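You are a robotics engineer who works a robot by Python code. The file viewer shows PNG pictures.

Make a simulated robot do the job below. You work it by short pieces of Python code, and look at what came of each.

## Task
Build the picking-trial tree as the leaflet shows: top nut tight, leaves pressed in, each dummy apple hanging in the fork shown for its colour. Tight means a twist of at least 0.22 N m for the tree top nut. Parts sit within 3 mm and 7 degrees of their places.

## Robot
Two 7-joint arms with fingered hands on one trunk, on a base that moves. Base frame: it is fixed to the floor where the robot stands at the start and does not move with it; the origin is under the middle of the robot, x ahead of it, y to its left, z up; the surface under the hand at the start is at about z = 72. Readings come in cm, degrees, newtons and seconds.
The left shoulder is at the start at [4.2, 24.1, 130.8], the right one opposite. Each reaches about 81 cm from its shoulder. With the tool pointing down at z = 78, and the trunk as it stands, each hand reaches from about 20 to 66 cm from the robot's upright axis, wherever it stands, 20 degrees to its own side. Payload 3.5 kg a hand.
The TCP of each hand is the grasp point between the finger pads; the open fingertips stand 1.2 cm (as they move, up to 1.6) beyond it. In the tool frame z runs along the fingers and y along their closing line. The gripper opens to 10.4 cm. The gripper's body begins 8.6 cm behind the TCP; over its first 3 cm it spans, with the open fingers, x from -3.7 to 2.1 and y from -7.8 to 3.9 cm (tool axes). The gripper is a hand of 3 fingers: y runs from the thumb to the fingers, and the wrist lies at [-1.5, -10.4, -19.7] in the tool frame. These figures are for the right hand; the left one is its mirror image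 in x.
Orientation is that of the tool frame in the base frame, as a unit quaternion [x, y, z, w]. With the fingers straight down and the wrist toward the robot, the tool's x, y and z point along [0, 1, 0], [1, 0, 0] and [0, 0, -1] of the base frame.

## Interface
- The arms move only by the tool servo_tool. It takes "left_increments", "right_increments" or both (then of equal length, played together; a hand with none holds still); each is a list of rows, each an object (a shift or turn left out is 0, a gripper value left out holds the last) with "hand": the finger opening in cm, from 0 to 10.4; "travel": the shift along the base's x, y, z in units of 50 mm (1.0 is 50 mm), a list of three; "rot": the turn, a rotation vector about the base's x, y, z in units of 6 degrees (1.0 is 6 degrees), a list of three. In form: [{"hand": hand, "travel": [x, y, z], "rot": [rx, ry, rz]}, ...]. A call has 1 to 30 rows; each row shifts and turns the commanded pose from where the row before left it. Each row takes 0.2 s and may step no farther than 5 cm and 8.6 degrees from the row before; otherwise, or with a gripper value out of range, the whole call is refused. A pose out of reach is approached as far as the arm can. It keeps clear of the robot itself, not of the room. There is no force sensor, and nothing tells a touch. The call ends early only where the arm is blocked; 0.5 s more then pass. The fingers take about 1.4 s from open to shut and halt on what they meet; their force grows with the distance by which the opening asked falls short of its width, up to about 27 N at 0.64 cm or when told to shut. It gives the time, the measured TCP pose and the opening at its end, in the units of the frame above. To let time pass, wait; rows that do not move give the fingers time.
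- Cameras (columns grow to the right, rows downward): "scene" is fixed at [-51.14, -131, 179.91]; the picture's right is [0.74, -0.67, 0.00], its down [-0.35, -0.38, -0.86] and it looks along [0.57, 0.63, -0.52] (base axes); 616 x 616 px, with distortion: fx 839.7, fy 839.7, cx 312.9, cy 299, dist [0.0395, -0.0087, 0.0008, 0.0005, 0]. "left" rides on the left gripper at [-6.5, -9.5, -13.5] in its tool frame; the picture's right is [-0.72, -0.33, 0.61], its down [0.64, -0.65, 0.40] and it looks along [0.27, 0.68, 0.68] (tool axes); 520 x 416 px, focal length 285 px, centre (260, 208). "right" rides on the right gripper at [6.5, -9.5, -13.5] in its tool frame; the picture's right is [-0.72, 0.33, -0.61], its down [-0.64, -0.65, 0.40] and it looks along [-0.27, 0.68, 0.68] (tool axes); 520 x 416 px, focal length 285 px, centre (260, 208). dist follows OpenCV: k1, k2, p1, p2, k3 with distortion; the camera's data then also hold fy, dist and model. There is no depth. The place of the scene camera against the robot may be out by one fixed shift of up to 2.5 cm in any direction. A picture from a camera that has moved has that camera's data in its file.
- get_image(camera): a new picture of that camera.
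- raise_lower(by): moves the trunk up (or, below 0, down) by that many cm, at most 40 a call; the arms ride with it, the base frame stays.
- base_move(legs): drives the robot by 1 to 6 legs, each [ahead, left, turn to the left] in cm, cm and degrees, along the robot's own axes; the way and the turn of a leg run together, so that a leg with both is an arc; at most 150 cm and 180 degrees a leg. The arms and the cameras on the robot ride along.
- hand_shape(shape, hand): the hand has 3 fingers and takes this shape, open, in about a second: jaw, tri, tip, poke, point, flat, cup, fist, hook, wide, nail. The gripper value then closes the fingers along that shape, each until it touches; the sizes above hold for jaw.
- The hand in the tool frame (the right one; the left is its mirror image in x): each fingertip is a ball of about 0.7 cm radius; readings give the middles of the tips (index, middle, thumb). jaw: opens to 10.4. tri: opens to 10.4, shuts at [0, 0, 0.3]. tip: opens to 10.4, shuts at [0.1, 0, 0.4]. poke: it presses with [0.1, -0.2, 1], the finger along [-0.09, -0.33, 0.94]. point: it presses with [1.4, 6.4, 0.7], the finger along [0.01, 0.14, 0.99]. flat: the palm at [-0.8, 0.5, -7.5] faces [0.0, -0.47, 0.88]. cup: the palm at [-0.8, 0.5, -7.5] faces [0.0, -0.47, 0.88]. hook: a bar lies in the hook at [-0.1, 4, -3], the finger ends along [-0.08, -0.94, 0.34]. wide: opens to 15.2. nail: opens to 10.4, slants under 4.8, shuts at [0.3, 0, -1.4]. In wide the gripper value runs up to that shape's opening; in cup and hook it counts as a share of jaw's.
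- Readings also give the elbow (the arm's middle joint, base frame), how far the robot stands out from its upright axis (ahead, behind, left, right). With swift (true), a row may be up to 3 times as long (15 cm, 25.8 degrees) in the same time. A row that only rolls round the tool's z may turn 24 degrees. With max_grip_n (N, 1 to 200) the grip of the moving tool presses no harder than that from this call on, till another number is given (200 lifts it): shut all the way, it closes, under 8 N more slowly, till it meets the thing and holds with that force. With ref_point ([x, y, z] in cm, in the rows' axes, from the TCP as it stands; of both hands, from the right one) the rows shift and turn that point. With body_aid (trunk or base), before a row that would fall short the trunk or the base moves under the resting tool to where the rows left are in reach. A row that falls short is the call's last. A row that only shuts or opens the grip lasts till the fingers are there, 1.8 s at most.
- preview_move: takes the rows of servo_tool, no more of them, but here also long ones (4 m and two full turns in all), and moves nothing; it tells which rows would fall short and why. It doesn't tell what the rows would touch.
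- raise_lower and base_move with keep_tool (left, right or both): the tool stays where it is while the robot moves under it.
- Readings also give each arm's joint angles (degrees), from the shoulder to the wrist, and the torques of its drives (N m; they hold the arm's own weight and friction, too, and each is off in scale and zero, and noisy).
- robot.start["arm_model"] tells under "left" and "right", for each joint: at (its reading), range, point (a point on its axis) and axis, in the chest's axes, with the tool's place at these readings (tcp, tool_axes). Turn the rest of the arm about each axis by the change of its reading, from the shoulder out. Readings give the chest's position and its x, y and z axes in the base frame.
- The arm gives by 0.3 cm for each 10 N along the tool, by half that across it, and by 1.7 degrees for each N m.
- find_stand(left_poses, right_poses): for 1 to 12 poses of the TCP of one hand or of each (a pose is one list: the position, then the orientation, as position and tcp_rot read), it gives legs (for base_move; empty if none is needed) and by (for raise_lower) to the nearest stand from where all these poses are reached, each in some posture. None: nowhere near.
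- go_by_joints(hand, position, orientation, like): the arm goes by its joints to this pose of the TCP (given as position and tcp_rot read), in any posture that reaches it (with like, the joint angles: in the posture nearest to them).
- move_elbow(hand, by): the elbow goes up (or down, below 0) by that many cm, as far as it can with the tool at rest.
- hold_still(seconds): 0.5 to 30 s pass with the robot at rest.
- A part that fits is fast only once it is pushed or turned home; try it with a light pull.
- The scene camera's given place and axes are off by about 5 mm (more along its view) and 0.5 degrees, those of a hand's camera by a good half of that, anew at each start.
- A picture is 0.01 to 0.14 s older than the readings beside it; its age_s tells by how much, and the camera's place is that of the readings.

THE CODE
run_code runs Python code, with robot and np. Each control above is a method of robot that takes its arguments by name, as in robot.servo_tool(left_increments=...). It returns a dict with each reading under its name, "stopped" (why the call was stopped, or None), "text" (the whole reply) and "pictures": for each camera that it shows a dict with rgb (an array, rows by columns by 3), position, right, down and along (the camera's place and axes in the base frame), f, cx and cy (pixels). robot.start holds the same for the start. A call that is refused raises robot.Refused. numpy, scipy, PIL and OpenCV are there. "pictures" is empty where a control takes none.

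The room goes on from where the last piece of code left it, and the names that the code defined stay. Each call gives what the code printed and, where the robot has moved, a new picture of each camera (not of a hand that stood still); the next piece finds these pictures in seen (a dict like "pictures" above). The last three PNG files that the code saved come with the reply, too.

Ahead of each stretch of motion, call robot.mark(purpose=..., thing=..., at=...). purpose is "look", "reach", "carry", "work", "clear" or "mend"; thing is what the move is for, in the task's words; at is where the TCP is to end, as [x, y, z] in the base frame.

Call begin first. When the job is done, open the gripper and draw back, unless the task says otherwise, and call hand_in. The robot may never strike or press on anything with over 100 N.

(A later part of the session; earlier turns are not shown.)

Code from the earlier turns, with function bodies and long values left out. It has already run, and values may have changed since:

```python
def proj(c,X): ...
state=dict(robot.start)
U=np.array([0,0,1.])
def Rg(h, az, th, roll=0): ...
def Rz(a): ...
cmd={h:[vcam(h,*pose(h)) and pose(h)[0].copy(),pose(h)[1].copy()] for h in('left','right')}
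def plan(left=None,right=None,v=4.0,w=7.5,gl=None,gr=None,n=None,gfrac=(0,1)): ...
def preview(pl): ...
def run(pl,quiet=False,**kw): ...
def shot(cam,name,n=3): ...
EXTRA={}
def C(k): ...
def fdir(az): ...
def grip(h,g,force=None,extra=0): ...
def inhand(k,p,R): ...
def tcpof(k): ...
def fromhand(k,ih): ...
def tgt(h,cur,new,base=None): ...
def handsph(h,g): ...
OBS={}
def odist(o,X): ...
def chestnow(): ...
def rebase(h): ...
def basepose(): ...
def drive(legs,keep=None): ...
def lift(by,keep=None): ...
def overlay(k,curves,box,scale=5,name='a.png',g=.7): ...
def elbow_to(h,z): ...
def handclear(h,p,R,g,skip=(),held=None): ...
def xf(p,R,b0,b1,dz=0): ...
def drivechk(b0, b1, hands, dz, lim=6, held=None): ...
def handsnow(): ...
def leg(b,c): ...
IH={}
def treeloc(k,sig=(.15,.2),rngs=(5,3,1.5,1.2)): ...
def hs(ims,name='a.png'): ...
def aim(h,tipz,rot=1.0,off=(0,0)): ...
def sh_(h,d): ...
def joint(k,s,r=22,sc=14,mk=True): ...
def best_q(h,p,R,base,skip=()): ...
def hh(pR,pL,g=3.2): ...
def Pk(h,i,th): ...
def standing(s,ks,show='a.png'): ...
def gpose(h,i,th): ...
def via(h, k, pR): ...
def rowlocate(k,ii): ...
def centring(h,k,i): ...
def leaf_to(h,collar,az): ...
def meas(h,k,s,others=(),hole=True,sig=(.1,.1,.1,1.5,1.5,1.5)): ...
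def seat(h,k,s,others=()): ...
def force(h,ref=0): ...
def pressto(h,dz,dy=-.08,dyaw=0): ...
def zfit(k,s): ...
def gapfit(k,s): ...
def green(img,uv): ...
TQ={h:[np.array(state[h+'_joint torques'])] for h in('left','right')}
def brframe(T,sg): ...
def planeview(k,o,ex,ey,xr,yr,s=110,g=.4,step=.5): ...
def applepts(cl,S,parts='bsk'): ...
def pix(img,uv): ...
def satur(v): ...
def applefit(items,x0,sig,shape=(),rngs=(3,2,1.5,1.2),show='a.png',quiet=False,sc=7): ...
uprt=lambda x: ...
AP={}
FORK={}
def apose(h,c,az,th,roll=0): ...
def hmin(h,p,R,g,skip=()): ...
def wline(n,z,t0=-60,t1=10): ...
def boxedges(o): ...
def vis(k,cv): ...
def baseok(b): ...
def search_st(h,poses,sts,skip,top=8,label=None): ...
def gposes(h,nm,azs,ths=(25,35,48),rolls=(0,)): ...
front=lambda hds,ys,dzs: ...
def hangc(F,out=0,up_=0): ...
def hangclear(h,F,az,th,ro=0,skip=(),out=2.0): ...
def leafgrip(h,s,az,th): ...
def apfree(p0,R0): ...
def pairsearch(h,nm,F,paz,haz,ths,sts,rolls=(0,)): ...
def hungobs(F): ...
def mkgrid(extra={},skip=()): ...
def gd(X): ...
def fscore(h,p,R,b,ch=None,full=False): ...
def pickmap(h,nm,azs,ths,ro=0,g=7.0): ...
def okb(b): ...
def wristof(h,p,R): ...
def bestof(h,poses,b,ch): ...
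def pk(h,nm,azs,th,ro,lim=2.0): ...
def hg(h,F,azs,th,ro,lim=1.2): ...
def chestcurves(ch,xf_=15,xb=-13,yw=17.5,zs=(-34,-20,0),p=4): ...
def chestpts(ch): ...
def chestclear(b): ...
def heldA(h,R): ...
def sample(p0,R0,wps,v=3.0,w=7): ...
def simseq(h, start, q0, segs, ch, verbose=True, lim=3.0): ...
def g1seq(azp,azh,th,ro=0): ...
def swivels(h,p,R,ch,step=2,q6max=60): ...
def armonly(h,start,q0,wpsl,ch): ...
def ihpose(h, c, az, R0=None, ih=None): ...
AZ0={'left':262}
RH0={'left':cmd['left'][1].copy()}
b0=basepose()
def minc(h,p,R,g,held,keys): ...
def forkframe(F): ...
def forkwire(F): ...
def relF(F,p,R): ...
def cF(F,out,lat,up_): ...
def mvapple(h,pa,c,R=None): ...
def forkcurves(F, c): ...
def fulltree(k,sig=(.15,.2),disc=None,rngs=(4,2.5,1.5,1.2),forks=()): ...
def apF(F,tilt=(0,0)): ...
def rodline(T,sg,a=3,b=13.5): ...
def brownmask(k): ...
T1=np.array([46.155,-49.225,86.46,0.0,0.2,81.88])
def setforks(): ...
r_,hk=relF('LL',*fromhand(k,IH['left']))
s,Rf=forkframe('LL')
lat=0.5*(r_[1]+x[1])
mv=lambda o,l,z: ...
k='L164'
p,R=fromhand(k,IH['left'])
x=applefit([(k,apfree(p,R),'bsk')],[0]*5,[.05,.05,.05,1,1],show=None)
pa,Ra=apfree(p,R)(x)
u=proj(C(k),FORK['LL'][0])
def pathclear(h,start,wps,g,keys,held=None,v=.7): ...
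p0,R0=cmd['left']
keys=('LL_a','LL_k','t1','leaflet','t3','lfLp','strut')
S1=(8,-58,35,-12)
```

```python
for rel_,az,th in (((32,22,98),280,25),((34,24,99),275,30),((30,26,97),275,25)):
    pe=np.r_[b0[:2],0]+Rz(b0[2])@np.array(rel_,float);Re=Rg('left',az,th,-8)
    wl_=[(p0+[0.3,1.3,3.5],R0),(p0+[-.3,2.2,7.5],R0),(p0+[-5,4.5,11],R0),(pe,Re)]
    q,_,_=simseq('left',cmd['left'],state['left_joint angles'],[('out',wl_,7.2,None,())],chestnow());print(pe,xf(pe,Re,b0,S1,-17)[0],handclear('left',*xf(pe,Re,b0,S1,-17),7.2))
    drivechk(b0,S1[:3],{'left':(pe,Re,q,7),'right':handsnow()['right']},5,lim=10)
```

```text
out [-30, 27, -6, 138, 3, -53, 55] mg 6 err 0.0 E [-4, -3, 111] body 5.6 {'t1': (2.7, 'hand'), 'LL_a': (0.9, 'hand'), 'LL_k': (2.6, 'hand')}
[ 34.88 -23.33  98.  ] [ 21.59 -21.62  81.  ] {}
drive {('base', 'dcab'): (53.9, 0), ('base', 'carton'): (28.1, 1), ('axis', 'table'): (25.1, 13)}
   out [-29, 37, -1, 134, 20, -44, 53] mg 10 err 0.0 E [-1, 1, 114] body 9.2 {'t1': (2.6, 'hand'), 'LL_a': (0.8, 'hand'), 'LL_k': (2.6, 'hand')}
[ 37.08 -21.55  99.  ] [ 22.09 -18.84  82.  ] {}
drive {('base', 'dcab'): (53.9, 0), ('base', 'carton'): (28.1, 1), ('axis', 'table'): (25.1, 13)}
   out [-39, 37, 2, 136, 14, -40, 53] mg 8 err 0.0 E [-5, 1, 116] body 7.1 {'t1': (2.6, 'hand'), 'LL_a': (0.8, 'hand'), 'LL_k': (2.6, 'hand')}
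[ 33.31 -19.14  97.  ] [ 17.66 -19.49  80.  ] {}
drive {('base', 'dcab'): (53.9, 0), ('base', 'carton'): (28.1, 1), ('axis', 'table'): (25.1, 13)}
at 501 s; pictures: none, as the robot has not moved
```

```python
pe=np.r_[b0[:2],0]+Rz(b0[2])@np.array((32.5,25,96.),float);Re=Rg('left',274,28,-8)
wl_=[(p0+[0.3,1.3,3.5],R0),(p0+[-.3,2.2,7.5],R0),(p0+[-5,4.8,10.8],R0),(pe,Re)]
simseq('left',cmd['left'],state['left_joint angles'],[('out',wl_,7.2,None,())],chestnow())
robot.mark(purpose='clear',thing='red dummy apple in the lowest left fork',at=[float(x) for x in pe])
grip('left',7.2)
shot('left','L165');k='L165';treeloc(k)
x=applefit([(k,apF('LL'),'bsk')],[0.05,.0,0,0,0],[.2,.2,.05,2,2],show='a.png')
run(plan(left=wl_,v=2.5))
shot('left','L166');shot('scene','S166');shot('right','R166')
treeloc('L166');fulltree('S166',sig=(.02,.03),disc=lambda u,v:(u>0))
x=applefit([('S166',apF('LL'),'bsk')],[0.05,.0,0,0,0],[.2,.2,.2,1,1],show=None)
x=applefit([('L166',apF('LL'),'bsk')],[0.05,.0,0,0,0],[.2,.2,.05,2,2],show='b.png')
```

```text
out [-32, 37, -2, 130, 18, -38, 51] mg 14 err 0.0 E [-3, 1, 114] body 8.7 {'t1': (2.6, 'hand'), 'LL_a': (0.8, 'hand'), 'LL_k': (2.6, 'hand')}
left gap 7.09 tips [[-0.62, 4.2, 0.38], [1.1, 4.21, 0.32], [0.01, -4.45, 0.26]] stopped None t 502.7
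locate L165 [ 0.06  0.07 -0.23 -0.11  0.01  0.04] [34, 0, 0, 9] med 0.23
apple [0.029, 0.121, 0.008, -0.568, 1.205] sd [0.025, 0.069, 0.043, 0.356, 0.611] {} [('L165', 25, 0.29)]
left read [ 35.71 -20.36  96.14] read-cmd [0.01 0.03 0.14] rot err [-0.11  0.07  0.09] gap 7.1 q [-32.1, 37.9, -2.0, 129.9, 17.3, -38.1, 52.4] elbow [-2.83, 1.79, 114.66]
locate L166 [ 0.12 -0.07  0.    0.16  0.06 -0.02] [125, 32, 10, 9, 12] med 0.14
locate S166 [ 0.    0.02  0.01 -0.   -0.    0.04] [54, 108, 59, 46, 61, 59] med 0.18
apple [0.016, -0.029, -0.007, 0.05, -0.098] sd [0.131, 0.103, 0.114, 0.648, 0.621] {} [('S166', 50, 0.18)]
apple [-0.01, -0.0, -0.023, 0.552, 1.106] sd [0.028, 0.056, 0.046, 0.37, 0.474] {} [('L166', 51, 0.2)]
at 506 s; pictures: scene, left, a.png, b.png
```

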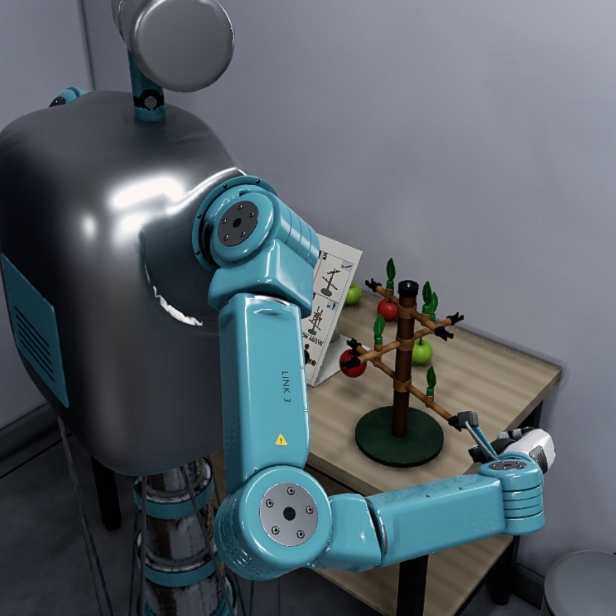

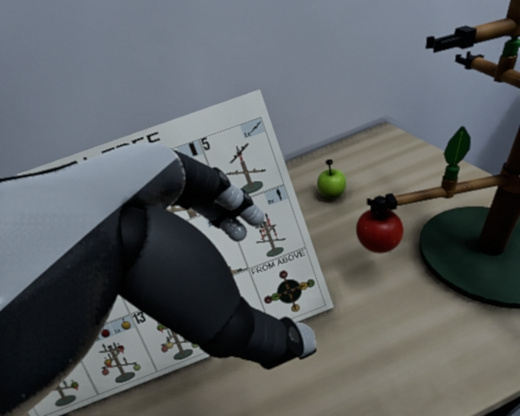

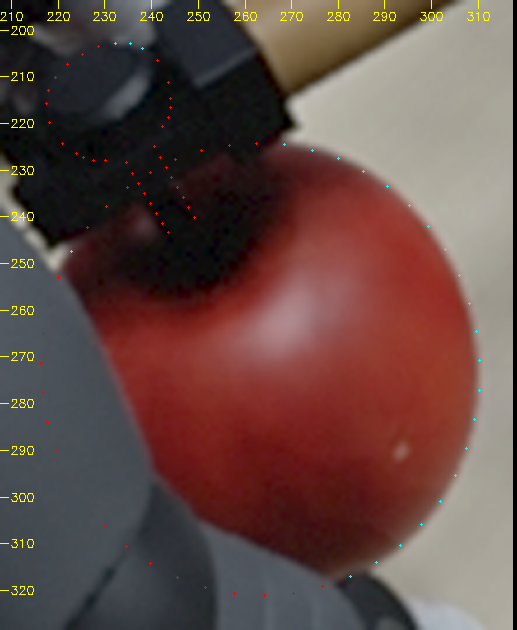

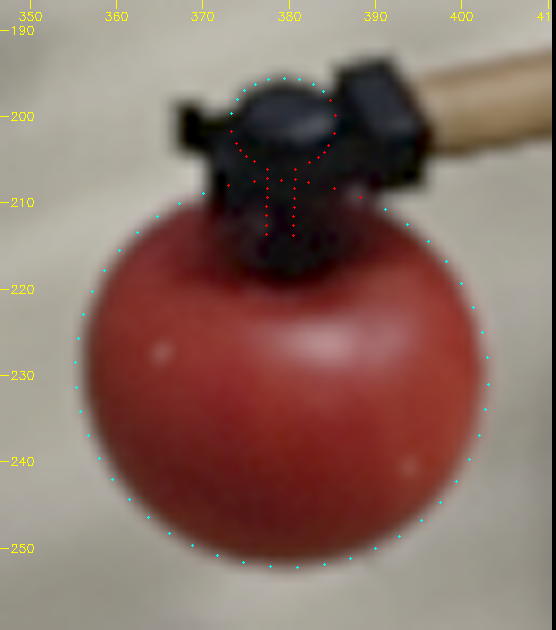

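```python
b0=basepose();drivechk(b0,S1[:3],handsnow(),5,lim=12)
robot.mark(purpose='reach',thing='green dummy apple',at=[68.2,-35.2,74.7])
drive([leg(b0,S1[:3])]);lift(-17)
for h in('left','right'): rebase(h)
shot('right','R167');shot('left','L167');shot('scene','S167')
```

```text
drive {('base', 'dcab'): (53.9, 0), ('base', 'carton'): (28.1, 1), ('axis', 'table'): (25.1, 13)}
base [  0.76 -41.86  -6.  ] -> [  8.03 -57.95  35.1 ] stopped None chest [8.86, -56.88, 135.94] t 508.2
left read [ 20.37 -18.54  96.03] read-cmd [0.13 0.27 0.03] rot err [-0.12 -0.1   0.1 ] gap 7.1 q [-31.9, 37.8, -2.1, 129.8, 17.2, -38.2, 52.3] elbow [-22.98, -27.27, 114.49]
right read [ 53.59 -71.79 102.96] read-cmd [-0.46  0.08 -0.04] rot err [-0.04  0.25  0.18] gap 3.39 q [-44.9, 41.5, 33.5, 109.4, 113.5, -45.4, -8.6] elbow [24.71, -100.97, 119.74]
trunk None [11.92, -54.85, 119.13] 8.053632855572875 [-28.4, 47.0] t 510.9
left read [ 20.35 -18.61  79.14] read-cmd [0.11 0.2  0.14] rot err [-0.12 -0.1   0.1 ] gap 7.1 q [-35.1, 29.6, 4.7, 134.1, 22.3, -37.1, 40.0] elbow [-21.46, -30.71, 97.96]
right read [ 53.75 -71.8   86.01] read-cmd [-0.3   0.07  0.01] rot err [-0.18  0.6   0.02] gap 3.39 q [-35.3, 27.0, 43.0, 112.5, 103.5, -61.3, -6.3] elbow [22.91, -95.49, 98.47]
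at 511 s; pictures: scene, right, left
```

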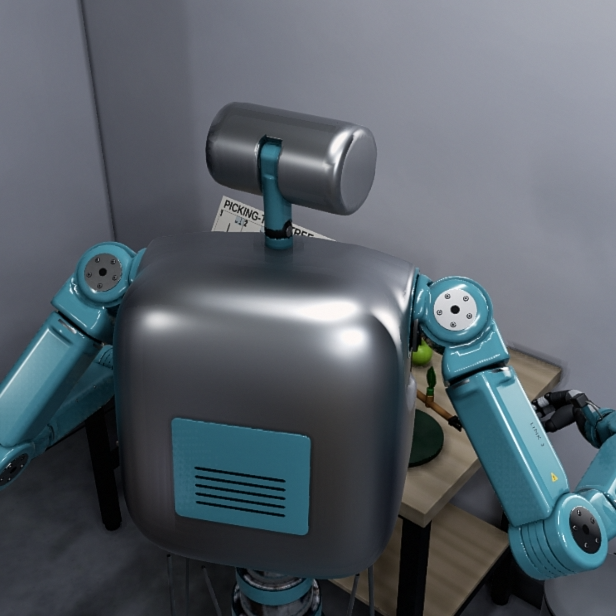

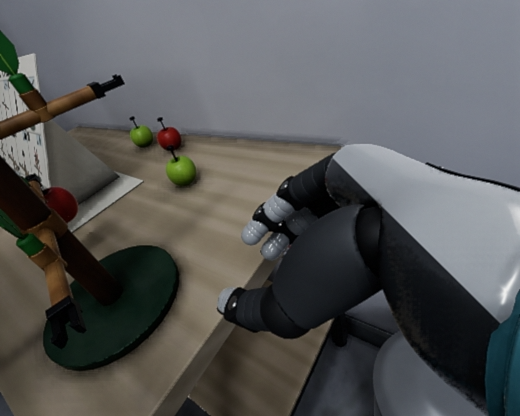

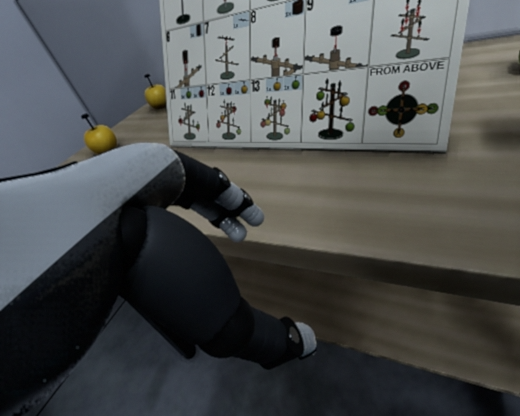

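```python
fulltree('R167',disc=lambda u,v:(u>0));print(tcpof('R167')[0],cmd['right'][0])
for nm in('green1','red2','green2'): x=applefit([('R167',uprt,'bsk')],AP[nm],[.3,.3,.05],show=None)
ims=[]
for F in ('LR','MF'):
    u=proj(C('R167'),FORK[F][0]);ims.append(overlay('R167',forkwire(F),(u[0]-35,u[1]-35,u[0]+35,u[1]+35),9,None,.45))
hs(ims,'a.png')
ch=chestnow();st=cmd['right']
def g1seq(azp,azh,th,ro=0):
    h='right';pp,Rp=apose(h,AP['green1'],azp,th,ro);ph,Rh=apose(h,hangc('LR',2.3,.75),azh,th,ro);Hd=heldA(h,Rp);sk=('green1','green1_s')
    return [('hover',[(np.array([63,-62,80.]),Rp),(pp-fdir(azp-15)*7.5+U*2,Rp)],8,None,()),('pick',[(pp,Rp)],8,None,sk),
      ('carry',[(pp+U*1.8-fdir(azp-15)*1.5,Rp),(np.array([67.5,-52,77.]),Rp),(np.array([57,-67,80.]),Rg(h,(azp+azh)/2,th,ro)),(ph-fdir(82.7)*2.5+[1.5,0,0],Rh),(ph,Rh)],4.8,Hd,sk+('t1',)),
      ('hang',[apose(h,hangc('LR',0,.75),azh,th,ro)],4.8,None,sk)]
for q,E,mg in swivels('right',*st,ch,1):
    if 97<E[2]<108 and q[0]<0:
        print(q.round(0),E.round(0),armonly('right',st,q,[s[1] for s in g1seq(116,115,55)],ch))
q=[q for q,E,mg in swivels('right',*st,ch,1) if 103<E[2]<105.5 and q[0]<0][0]
simseq('right',st,q,g1seq(116,115,55),ch,lim=6);
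```

```text
locate R167 [-0.05  0.29  0.12 -0.38  0.1  -0.26] [34, 102, 35, 31, 0, 16] med 0.25
[ 53.61 -71.76  85.75] [ 53.75 -71.8   86.01]
apple [68.254, -35.02, 74.53] sd [0.048, 0.108, 0.044] {} [('R167', 69, 0.25)]
apple [76.51, -18.118, 74.578] sd [0.066, 0.141, 0.042] {} [('R167', 80, 0.22)]
apple [74.956, -6.464, 74.548] sd [0.06, 0.158, 0.041] {} [('R167', 85, 0.25)]
[-41.  33.  40. 112. 110. -54.  -9.] [ 24. -98. 101.] (16, 3.5, np.float64(0.0), [[29, 25, -14, 62, 88, -41, -5], [36, 16, -17, 51, 85, -36, -9], [-50, 27, 25, 122, 107, -40, -19], [-48, 29, 21, 124, 102, -36, -14]])
[-38.  30.  41. 112. 106. -58.  -8.] [ 23. -97. 100.] (18, 3.0, np.float64(0.0), [[29, 23, -9, 62, 84, -43, -6], [36, 14, -13, 51, 81, -38, -9], [-48, 22, 28, 122, 103, -45, -17], [-46, 23, 24, 124, 98, -42, -12]])
[-35.  27.  43. 112. 103. -62.  -6.] [ 23. -95.  98.] (20, 2.5, np.float64(0.0), [[28, 21, -5, 62, 81, -46, -6], [35, 12, -8, 51, 78, -40, -10], [-45, 18, 30, 122, 99, -50, -16], [-43, 18, 26, 124, 94, -48, -11]])
[-54.  45.  36. 112. 128. -38. -21.] [  27. -101.  107.] (7, 5.9, np.float64(0.0), [[34, 35, -34, 62, 108, -30, -8], [40, 23, -37, 51, 105, -27, -11], [-59, 43, 19, 122, 131, -23, -37], [-56, 47, 14, 124, 129, -17, -34]])
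[-50.  42.  37. 112. 123. -42. -17.] [  26. -101.  106.] (9, 5.5, np.float64(0.0), [[32, 33, -28, 62, 102, -33, -7], [39, 22, -32, 51, 99, -29, -9], [-57, 39, 20, 122, 123, -26, -31], [-54, 43, 15, 124, 121, -20, -27]])
[-47.  39.  38. 112. 118. -46. -14.] [  25. -100.  104.] (11, 4.8, np.float64(0.0), [[31, 30, -23, 62, 97, -35, -6], [38, 20, -27, 51, 94, -31, -9], [-55, 35, 22, 122, 117, -30, -26], [-53, 39, 17, 124, 113, -24, -21]])
[-44.  36.  39. 112. 114. -50. -11.] [ 24. -99. 103.] (13, 4.1, np.float64(0.0), [[30, 28, -18, 62, 93, -38, -6], [37, 18, -22, 51, 90, -33, -9], [-53, 31, 23, 122, 111, -35, -22], [-51, 34, 19, 124, 107, -30, -17]])
   hover [30, 29, -21, 62, 95, -37, -6] mg 25 err 0.0 E [46, -77, 95] body 15.9 {'table': (4.4, 'hand'), 'green1': (4.0, 'hand'), 't2': (4.3, 'hand'), 'green1_s': (5.8, 'hand')}
   pick [37, 19, -25, 51, 92, -32, -9] mg 42 err 0.0 E [46, -71, 95] body 12.8 {'table': (2.4, 'hand'), 't2': (3.7, 'hand'), 't1': (4.5, 'upper'), 't3': (5.7, 'upper')}
   carry [-53, 32, 23, 122, 112, -34, -23] mg 13 err 0.0 E [20, -99, 105] body 14.2 {'table': (3.1, 'held'), 't2': (2.8, 'hand')}
   hang [-51, 35, 19, 124, 108, -29, -17] mg 15 err 0.0 E [22, -99, 104] body 12.9 {'t1': (2.3, 'hand'), 't1s1': (5.0, 'hand'), 'lfLm': (6.0, 'hand')}
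at 511 s; pictures: a.png
```

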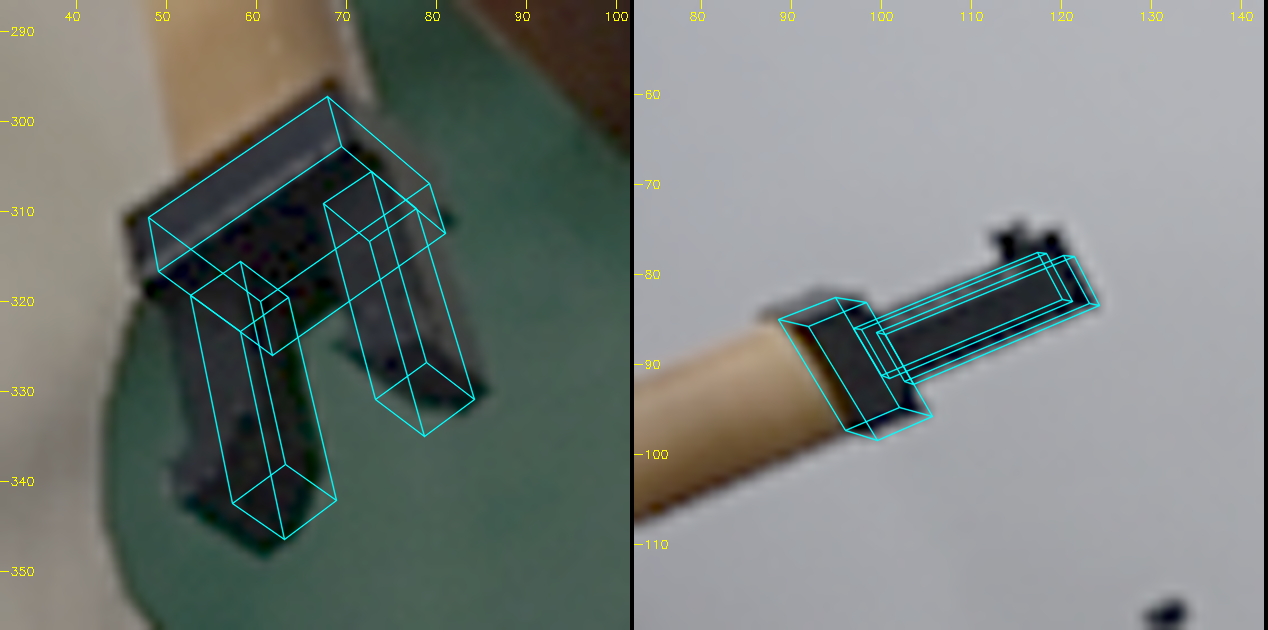

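```python
elbow_to('right',103.8)
sq=g1seq(116,115,55)
simseq('right',cmd['right'],state['right_joint angles'],sq[:2],chestnow(),lim=5)
pl=plan(right=sq[0][1],gr=8.0,v=3.5);preview(pl)
run(pl)
shot('right','R168');k='R168';fulltree(k,disc=lambda u,v:(u>0));print(tcpof(k)[0],cmd['right'][0],state['chest position'])
x=applefit([(k,uprt,'bsk')],AP['green1'],[.3,.3,.1],show='a.png')
```

```text
elbow None t 511.8
right read [ 53.75 -71.78  85.99] read-cmd [ 0.    0.02 -0.02] rot err [ 0.28 -0.5  -0.01] gap 3.39 q [-45.9, 37.4, 38.3, 112.4, 116.7, -47.3, -13.3] elbow [24.62, -99.43, 103.43]
   hover [30, 29, -20, 63, 93, -37, -5] mg 26 err 0.0 E [46, -77, 95] body 15.7 {'table': (4.4, 'hand'), 'green1': (4.0, 'hand'), 't2': (4.3, 'hand')}
   pick [37, 19, -23, 52, 90, -33, -8] mg 42 err 0.0 E [46, -71, 95] body 12.6 {'table': (2.4, 'hand'), 't2': (3.7, 'hand'), 't1': (4.3, 'upper')}
every row is in reach
right fingertips at the last pose, as now bent (base frame): [[71.4, -40.8, 77.1], [72.0, -41.7, 75.5], [67.4, -43.3, 76.5]]
right read [ 69.69 -42.33  76.66] read-cmd [-0.03  0.14 -0.12] rot err [0.16 0.09 0.1 ] gap 7.84 q [29.6, 27.7, -18.0, 62.1, 92.5, -38.2, -5.5] elbow [45.26, -77.34, 94.56]
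Traceback (most recent call last):
  File "code357", line 6, in <module>
    shot('right','R168');k='R168';fulltree(k,disc=lambda u,v:(u>0));print(tcpof(k)[0],cmd['right'][0],state['chest position'])
                                  ~~~~~~~~^^^^^^^^^^^^^^^^^^^^^^^^^
  File "code346", line 19, in fulltree
    locate(k,disc,grid=True,sig=sig,rngs=rngs,more=lambda c:[(B1(T1,c,k),vf),(B2(T2,c,k),vf),(B3(T3,c,k),vf),(cat([sil(c,P3+U*a,P3+U*b,1.487,n=8) for a,b in((74.5,83.5),(87,93),(96,100),(102.6,104))]),vf)]+[(forkcurves(F,c),al) for F in forks])
    ~~~~~~^^^^^^^^^^^^^^^^^^^^^^^^^^^^^^^^^^^^^^^^^^^^^^^^^^^^^^^^^^^^^^^^^^^^^^^^^^^^^^^^^^^^^^^^^^^^^^^^^^^^^^^^^^^^^^^^^^^^^^^^^^^^^^^^^^^^^^^^^^^^^^^^^^^^^^^^^^^^^^^^^^^^^^^^^^^^^^^^^^^^^^^^^^^^^^^^^^^^^^^^^^^^^^^^^^^^^^^^^^^^^^^^^^^^^^^^^^
  File "code26", line 19, in locate
    r=least_squares(f,e);e=r.x
  File "code26", line 17, in f
    c=cc(PICS[k],extra=e);d=np.concatenate([((proj(c,A)-q)*n).sum(1) for A,q,n in O if len(A)])
                            ~~~~~~~~~~~~~~^^^^^^^^^^^^^^^^^^^^^^^^^^^^^^^^^^^^^^^^^^^^^^^^^^^^^
ValueError: need at least one array to concatenate
at 515 s; pictures: scene, right
```

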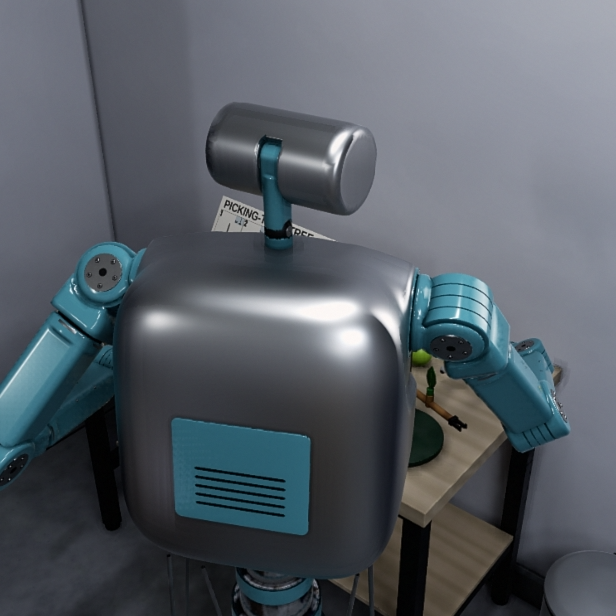

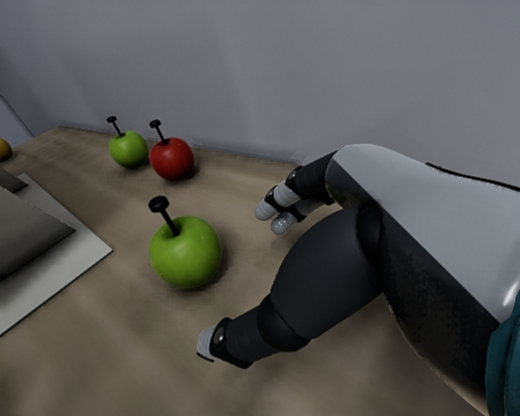

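```python
k='R168';print(tcpof(k)[0],cmd['right'][0],state['chest position'])
x=applefit([(k,uprt,'bsk')],AP['green1'],[.4,.4,.3],show='a.png');xg=x[:3]
for nm in('red2','green2'): x=applefit([(k,uprt,'bsk')],AP[nm],[.3,.3,.2],show=None)
print(handclear('right',*apose('right',AP['green1'],116,55),8,('green1','green1_s')))
S_=handsph('right',4.8);p,R=apose('right',AP['green1'],116,55);print((p+S_[:,:3]@R.T)[[0,10,20]],(p+S_[:,:3]@R.T)[:,2].min())
```

```text
[ 69.51 -42.4   76.73] [ 69.72 -42.47  76.78] [11.99, -54.79, 119.01]
apple [68.094, -35.46, 74.753] sd [0.012, 0.051, 0.032] {} [('R168', 74, 0.19)]
apple [76.322, -18.402, 74.541] sd [0.051, 0.147, 0.047] {} [('R168', 72, 0.16)]
apple [74.698, -6.802, 74.472] sd [0.05, 0.22, 0.052] {} [('R168', 66, 0.13)]
{'table': 0.9}
[[ 70.75 -33.2   75.07]
 [ 71.16 -34.04  73.65]
 [ 65.3  -36.29  74.61]] 73.65327891946302
at 515 s; pictures: a.png
```

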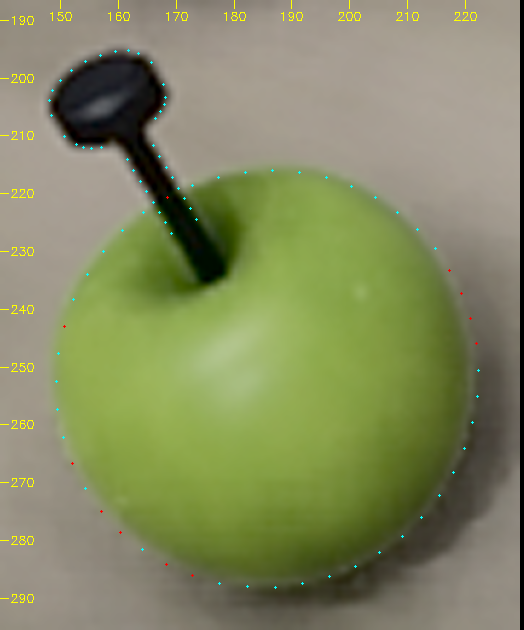

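```python
x=applefit([(k,uprt,'bsk')],AP['green1'],[.4,.4,.03],show=None)
cg=np.r_[x[:2],74.56];pp,Rp=via('right',k,apose('right',cg,116,55));print(cg,pp)
run(plan(right=[(pp-fdir(116)*3+U*.7,Rp),(pp,Rp)],v=2.0))
shot('right','R169');k='R169';print(tcpof(k)[0])
x=applefit([(k,uprt,'bsk')],cg,[.3,.3,.1],show='a.png');print(inhand(k,x[:3],np.eye(3))[0])
```

```text
apple [68.163, -35.143, 74.568] sd [0.011, 0.044, 0.025] {} [('R168', 72, 0.34)]
[ 68.16 -35.14  74.56] [ 68.49 -35.16  74.87]
right read [ 68.46 -35.16  74.96] read-cmd [-0.03 -0.    0.09] rot err [0.24 0.03 0.06] gap 7.84 q [36.8, 17.6, -20.8, 50.5, 89.2, -34.0, -8.9] elbow [45.35, -70.63, 94.6]
[ 68.4  -35.13  74.8 ]
apple [68.21, -35.177, 74.567] sd [0.026, 0.057, 0.041] {} [('R169', 48, 0.48)]
[-0.16 -0.19  0.16]
at 516 s; pictures: scene, right, a.png
```

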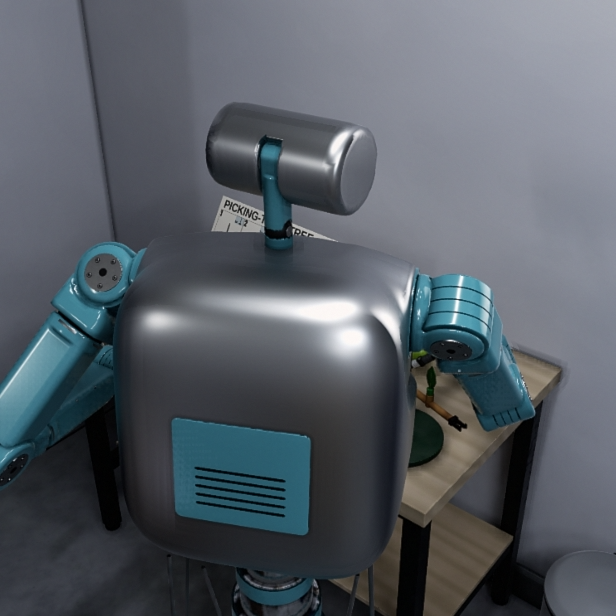

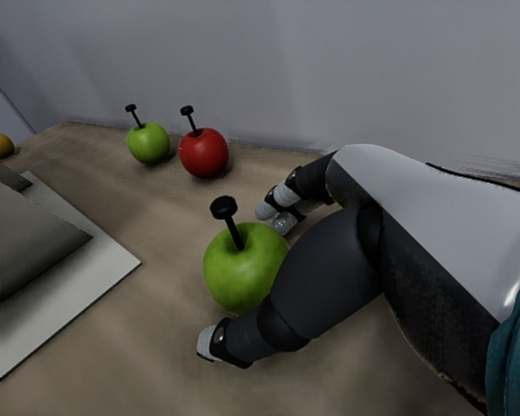

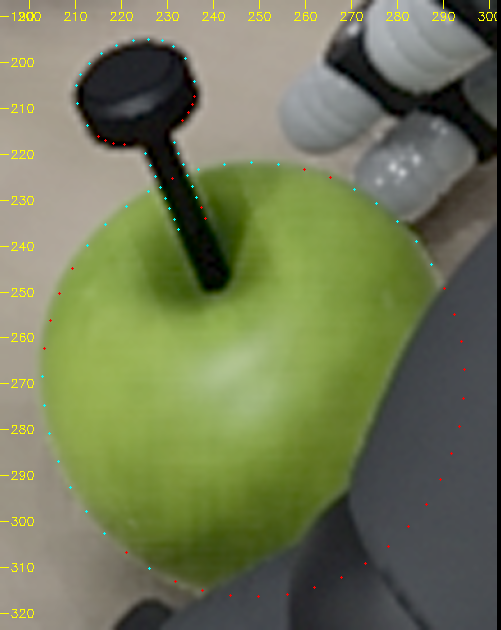

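```python
grip('right',4.55,force=15)
shot('right','R170');k='R170';print(tcpof(k)[0])
pf=apfree(np.array([68.21,-35.18,74.567]),np.eye(3));x=applefit([(k,pf,'bsk')],[0]*5,[.15,.15,.03,2,2],show='a.png');IH['right']=inhand(k,*pf(x));print(IH['right'][0])
```

```text
right gap 4.78 tips [[0.56, 3.18, 0.44], [-1.16, 3.21, 0.44], [-0.03, -3.13, 0.26]] stopped None t 517.7
[ 68.4  -35.12  74.81]
apple [0.184, 0.043, 0.056, 1.541, -0.784] sd [0.02, 0.04, 0.025, 0.329, 0.212] {} [('R170', 60, 0.39)]
[-0.16 -0.02  0.1 ]
at 518 s; pictures: scene, right, a.png
```

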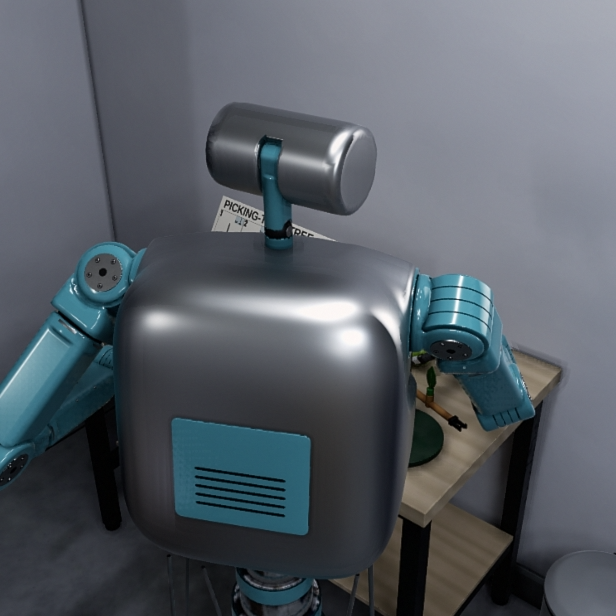

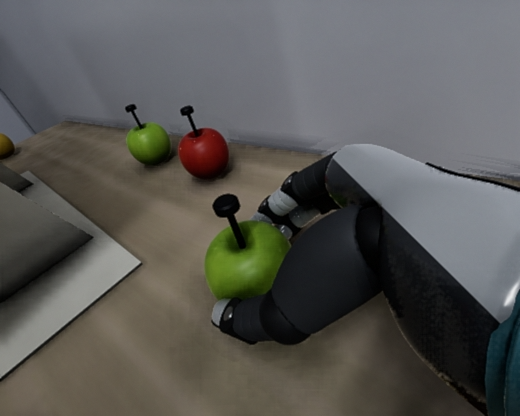

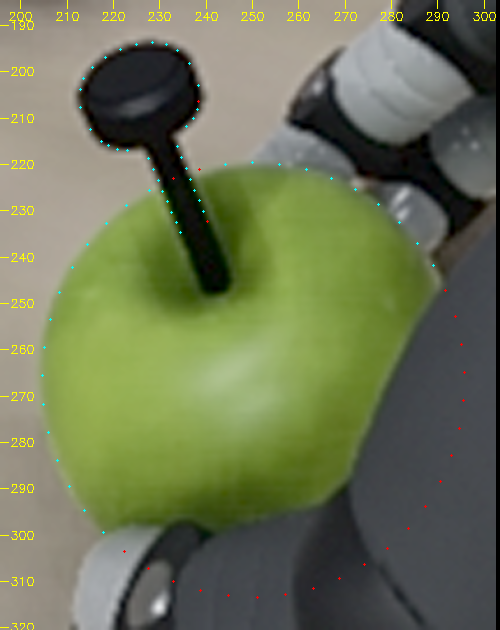

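```python
for kk in('green1','green1_s'): OBS.pop(kk)
AZ0['right']=116;RH0['right']=cmd['right'][1].copy();h='right';p0,R0=cmd[h];Hd=heldA(h,R0)
def hp(h,F,o,l,u,az): return ihpose(h,cF(F,o,l,u),az)
off=np.array([0,0,.15])
wr=[(p0+U*1.8-fdir(100)*1.5,R0),(np.array([68,-52,77.2]),R0),(np.array([57.5,-67,80.]),Rz(-2)@R0),hp(h,'LR',4.8,1.8,.7,112),(hp(h,'LR',2.4,0,.75,112)[0]+off,hp(h,'LR',2.4,0,.75,112)[1])]
print(wr[-2][0],wr[-1][0])
simseq(h,cmd[h],state['right_joint angles'],[('carry',wr,4.8,Hd,())],chestnow(),lim=5)
pl=plan(right=wr,v=3.2);preview(pl)
robot.mark(purpose='carry',thing='green dummy apple to the lowest right fork',at=[float(x) for x in wr[-1][0]])
run(pl)
def hmeas(h,F,k,sig=(.1,.1,.1,2,2),sc=8,upd_=True,disc=None):
    shot(h,k);(fulltree(k,disc=disc) if disc else treeloc(k));print('tcp',tcpof(k)[0],'cmd',cmd[h][0])
    p,R=fromhand(k,IH[h]);x=applefit([(k,apfree(p,R),'bsk')],[0]*5,sig,show='a.png');pa,Ra=apfree(p,R)(x)
    if upd_: IH[h]=inhand(k,pa,Ra)
    u=proj(C(k),FORK[F][0]);bx=(u[0]-45,u[1]-40,u[0]+45,u[1]+50);hs([overlay(k,forkwire(F),bx,sc,None,.4),overlay(k,[],bx,sc,None,.4)],'b.png')
    return relF(F,pa,Ra)
def forkwire(F):
    s,R=forkframe(F);W=[]
    def bx(x0,x1,y0,y1,z0,z1):
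        for z in(z0,z1): W.append([(x0,y0,z),(x1,y0,z),(x1,y1,z),(x0,y1,z),(x0,y0,z)])
        for x in(x0,x1):
            for y in(y0,y1): W.append([(x,y,z0),(x,y,z1)])
    for sg in(1,-1): bx(-.87,1.3,sg*.3,sg*.72,-.25,.27)
    bx(-1.53,-.87,-.72,.72,-.6,.62)
    return [s+np.array(w)@R.T for w in W]
r_,hk=hmeas(h,'LR','R171')
```

```text
[ 45.14 -69.09  81.72] [ 43.7  -66.46  81.92]
   carry [-53, 26, 25, 124, 108, -35, -20] mg 13 err 0.0 E [18, -98, 104] body 13.6 {'table': (3.2, 'held'), 't2': (2.8, 'hand'), 't1': (0.4, 'held')}
every row is in reach
right fingertips at the last pose, as now bent (base frame): [[46.4, -64.6, 82.1], [46.7, -65.5, 80.7], [40.7, -67.4, 81.7]]
right read [ 43.66 -66.41  81.9 ] read-cmd [-0.04  0.05 -0.02] rot err [ 0.05 -0.17  0.06] gap 4.84 q [-53.4, 27.3, 24.1, 123.8, 108.5, -34.3, -20.5] elbow [18.04, -98.11, 104.05]
locate R171 [ 0.07 -0.04  0.11 -0.08  0.23 -0.09] [123, 35, 37, 0, 18] med 0.21
tcp [ 43.6  -66.42  81.77] cmd [ 43.7  -66.46  81.92]
apple [-0.096, -0.07, 0.07, 2.59, 1.441] sd [0.031, 0.058, 0.045, 0.467, 0.289] {} [('R171', 39, 0.36)]
LR stem at fork level (out,lat) [ 2.71 -0.13] knob underside over prongs 0.8 tilt (out,lat) deg [3.8 0.8]
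at 522 s; pictures: scene, right, a.png, b.png
```

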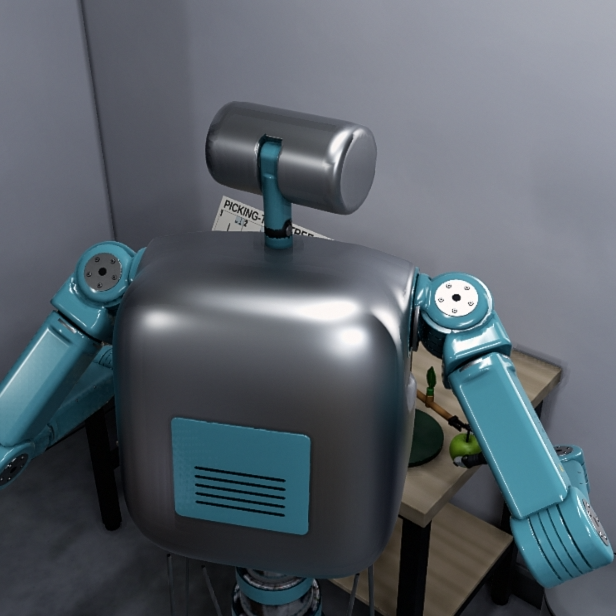

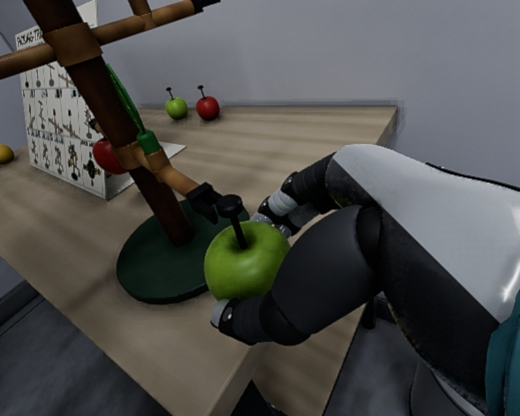

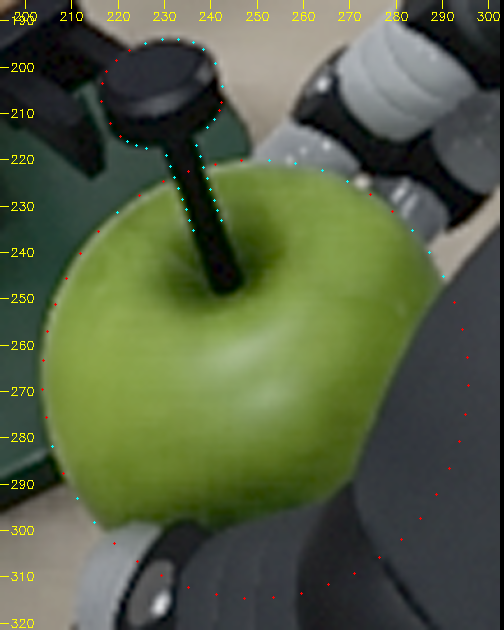

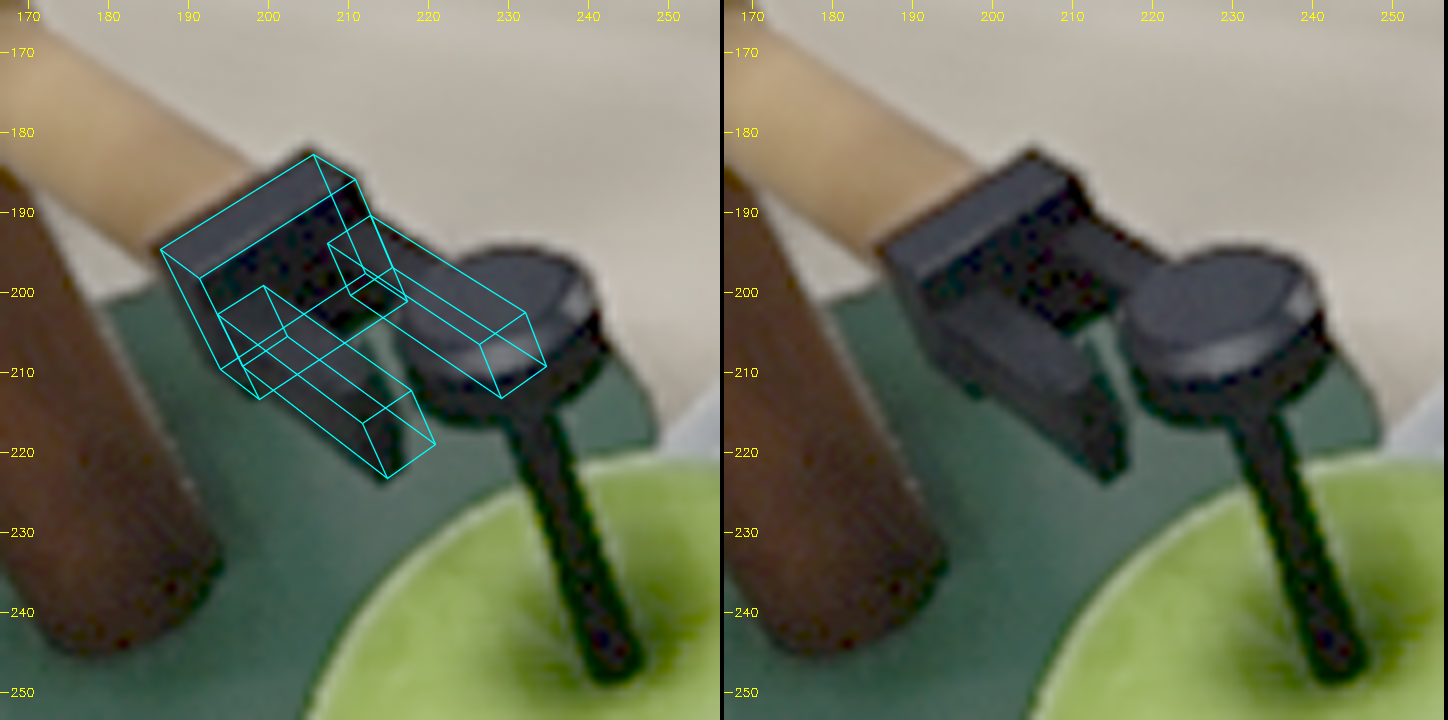

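```python
shot('scene','S171');EXTRA['S171']=EXTRA['S166'].copy()
x=applefit([('S171',apF('LR'),'bsk'),('R171',apF('LR'),'bsk')],[2.75,-.13,.8,3.8,.8],[.3,.3,.3,3,3],show='a.png')
u=proj(C('S171'),FORK['LR'][0]);hs([overlay('S171',forkwire('LR'),(u[0]-22,u[1]-16,u[0]+30,u[1]+40),12,None,.5),overlay('S171',[],(u[0]-22,u[1]-16,u[0]+30,u[1]+40),12,None,.5)],'b.png')
```

```text
apple [2.508, 0.01, 0.598, 3.541, 1.249] sd [0.035, 0.019, 0.028, 0.444, 0.264] {} [('S171', 46, 0.25), ('R171', 36, 0.36)]
at 522 s; pictures: a.png, b.png
```

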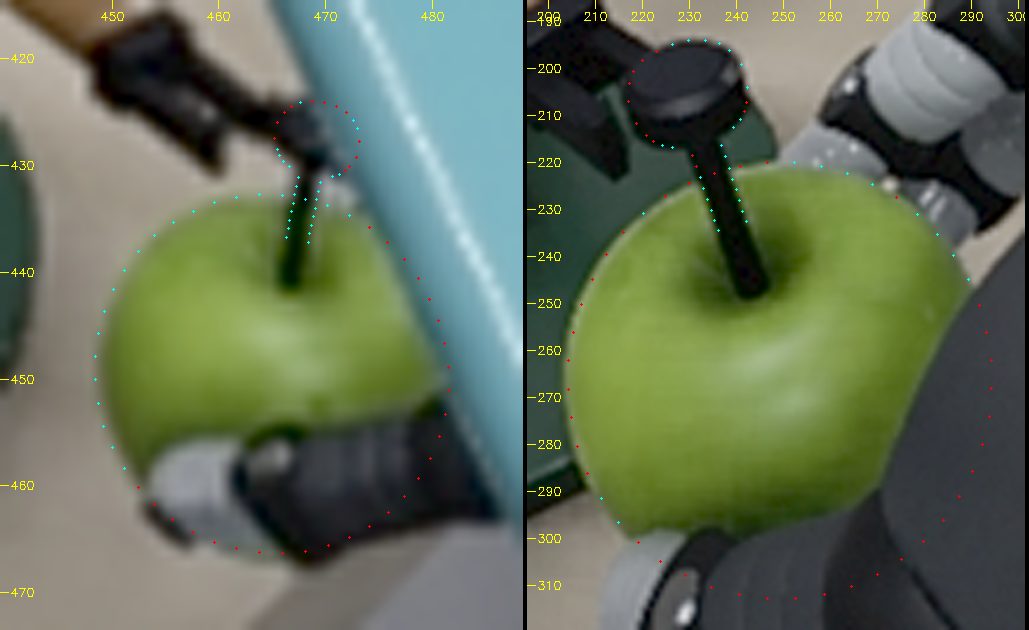

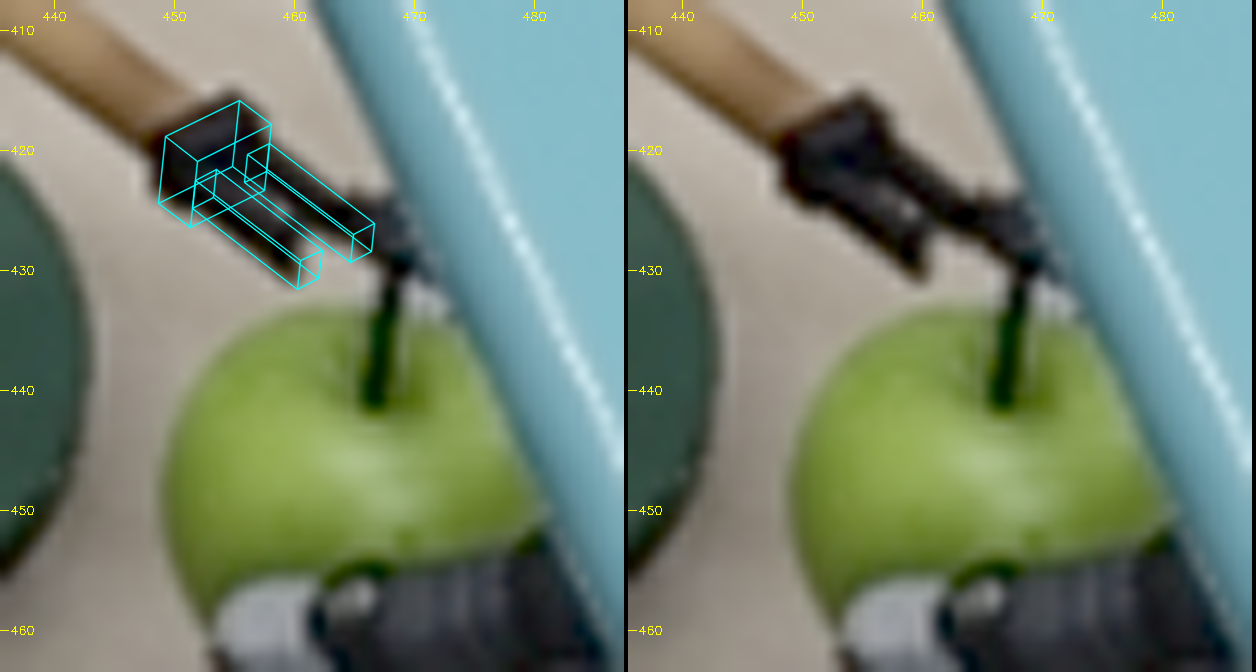

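```python
def slide(h,F,cur,tg,v=.7):
    f=apF(F);c=f(np.array(cur,float));base=[x.copy() for x in cmd[h]]
    return [tgt(h,c,f(np.array(t,float)),base) for t in tg]
TQ['right']=[np.array(state['right_joint torques'])]
cur=[2.65,-.05,.70,3.6,1.0]
run(plan(right=slide(h,'LR',cur,[(1.8,0,.76,1,0),(1.0,0,.76,0,0),(0.08,0,.7,0,0)]),v=.65,w=2))
force(h);r_,hk=hmeas(h,'LR','R172')
shot('scene','S172');EXTRA['S172']=EXTRA['S166'].copy()
x=applefit([('S172',apF('LR'),'bsk'),('R172',apF('LR'),'bsk')],[r_[0],r_[1],hk,0,0],[.3,.3,.3,2,2],show='a.png')
```

```text
right read [ 44.16 -64.25  81.97] read-cmd [ 0.01 -0.04  0.05] rot err [ 0.59 -0.16 -0.03] gap 4.84 q [-53.9, 34.8, 19.1, 128.4, 97.0, -24.1, -7.1] elbow [21.25, -99.79, 104.71]
right force on thing [ 1.6  2.9 -2.8]
locate R172 [ 0.14  0.09  0.   -0.07  0.22 -0.14] [145, 36, 29, 0, 19] med 0.2
tcp [ 44.09 -64.3   81.76] cmd [ 44.15 -64.21  81.92]
apple [-0.002, -0.019, -0.002, 0.618, -0.16] sd [0.037, 0.069, 0.06, 0.918, 0.431] {} [('R172', 16, 0.28)]
LR stem at fork level (out,lat) [ 0.41 -0.01] knob underside over prongs 0.81 tilt (out,lat) deg [ 1.5 -0.1]
apple [0.339, 0.035, 0.726, 1.674, -0.056] sd [0.101, 0.052, 0.081, 0.827, 0.349] {} [('S172', 16, 0.37), ('R172', 14, 0.17)]
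at 524 s; pictures: scene, right, b.png, a.png
```

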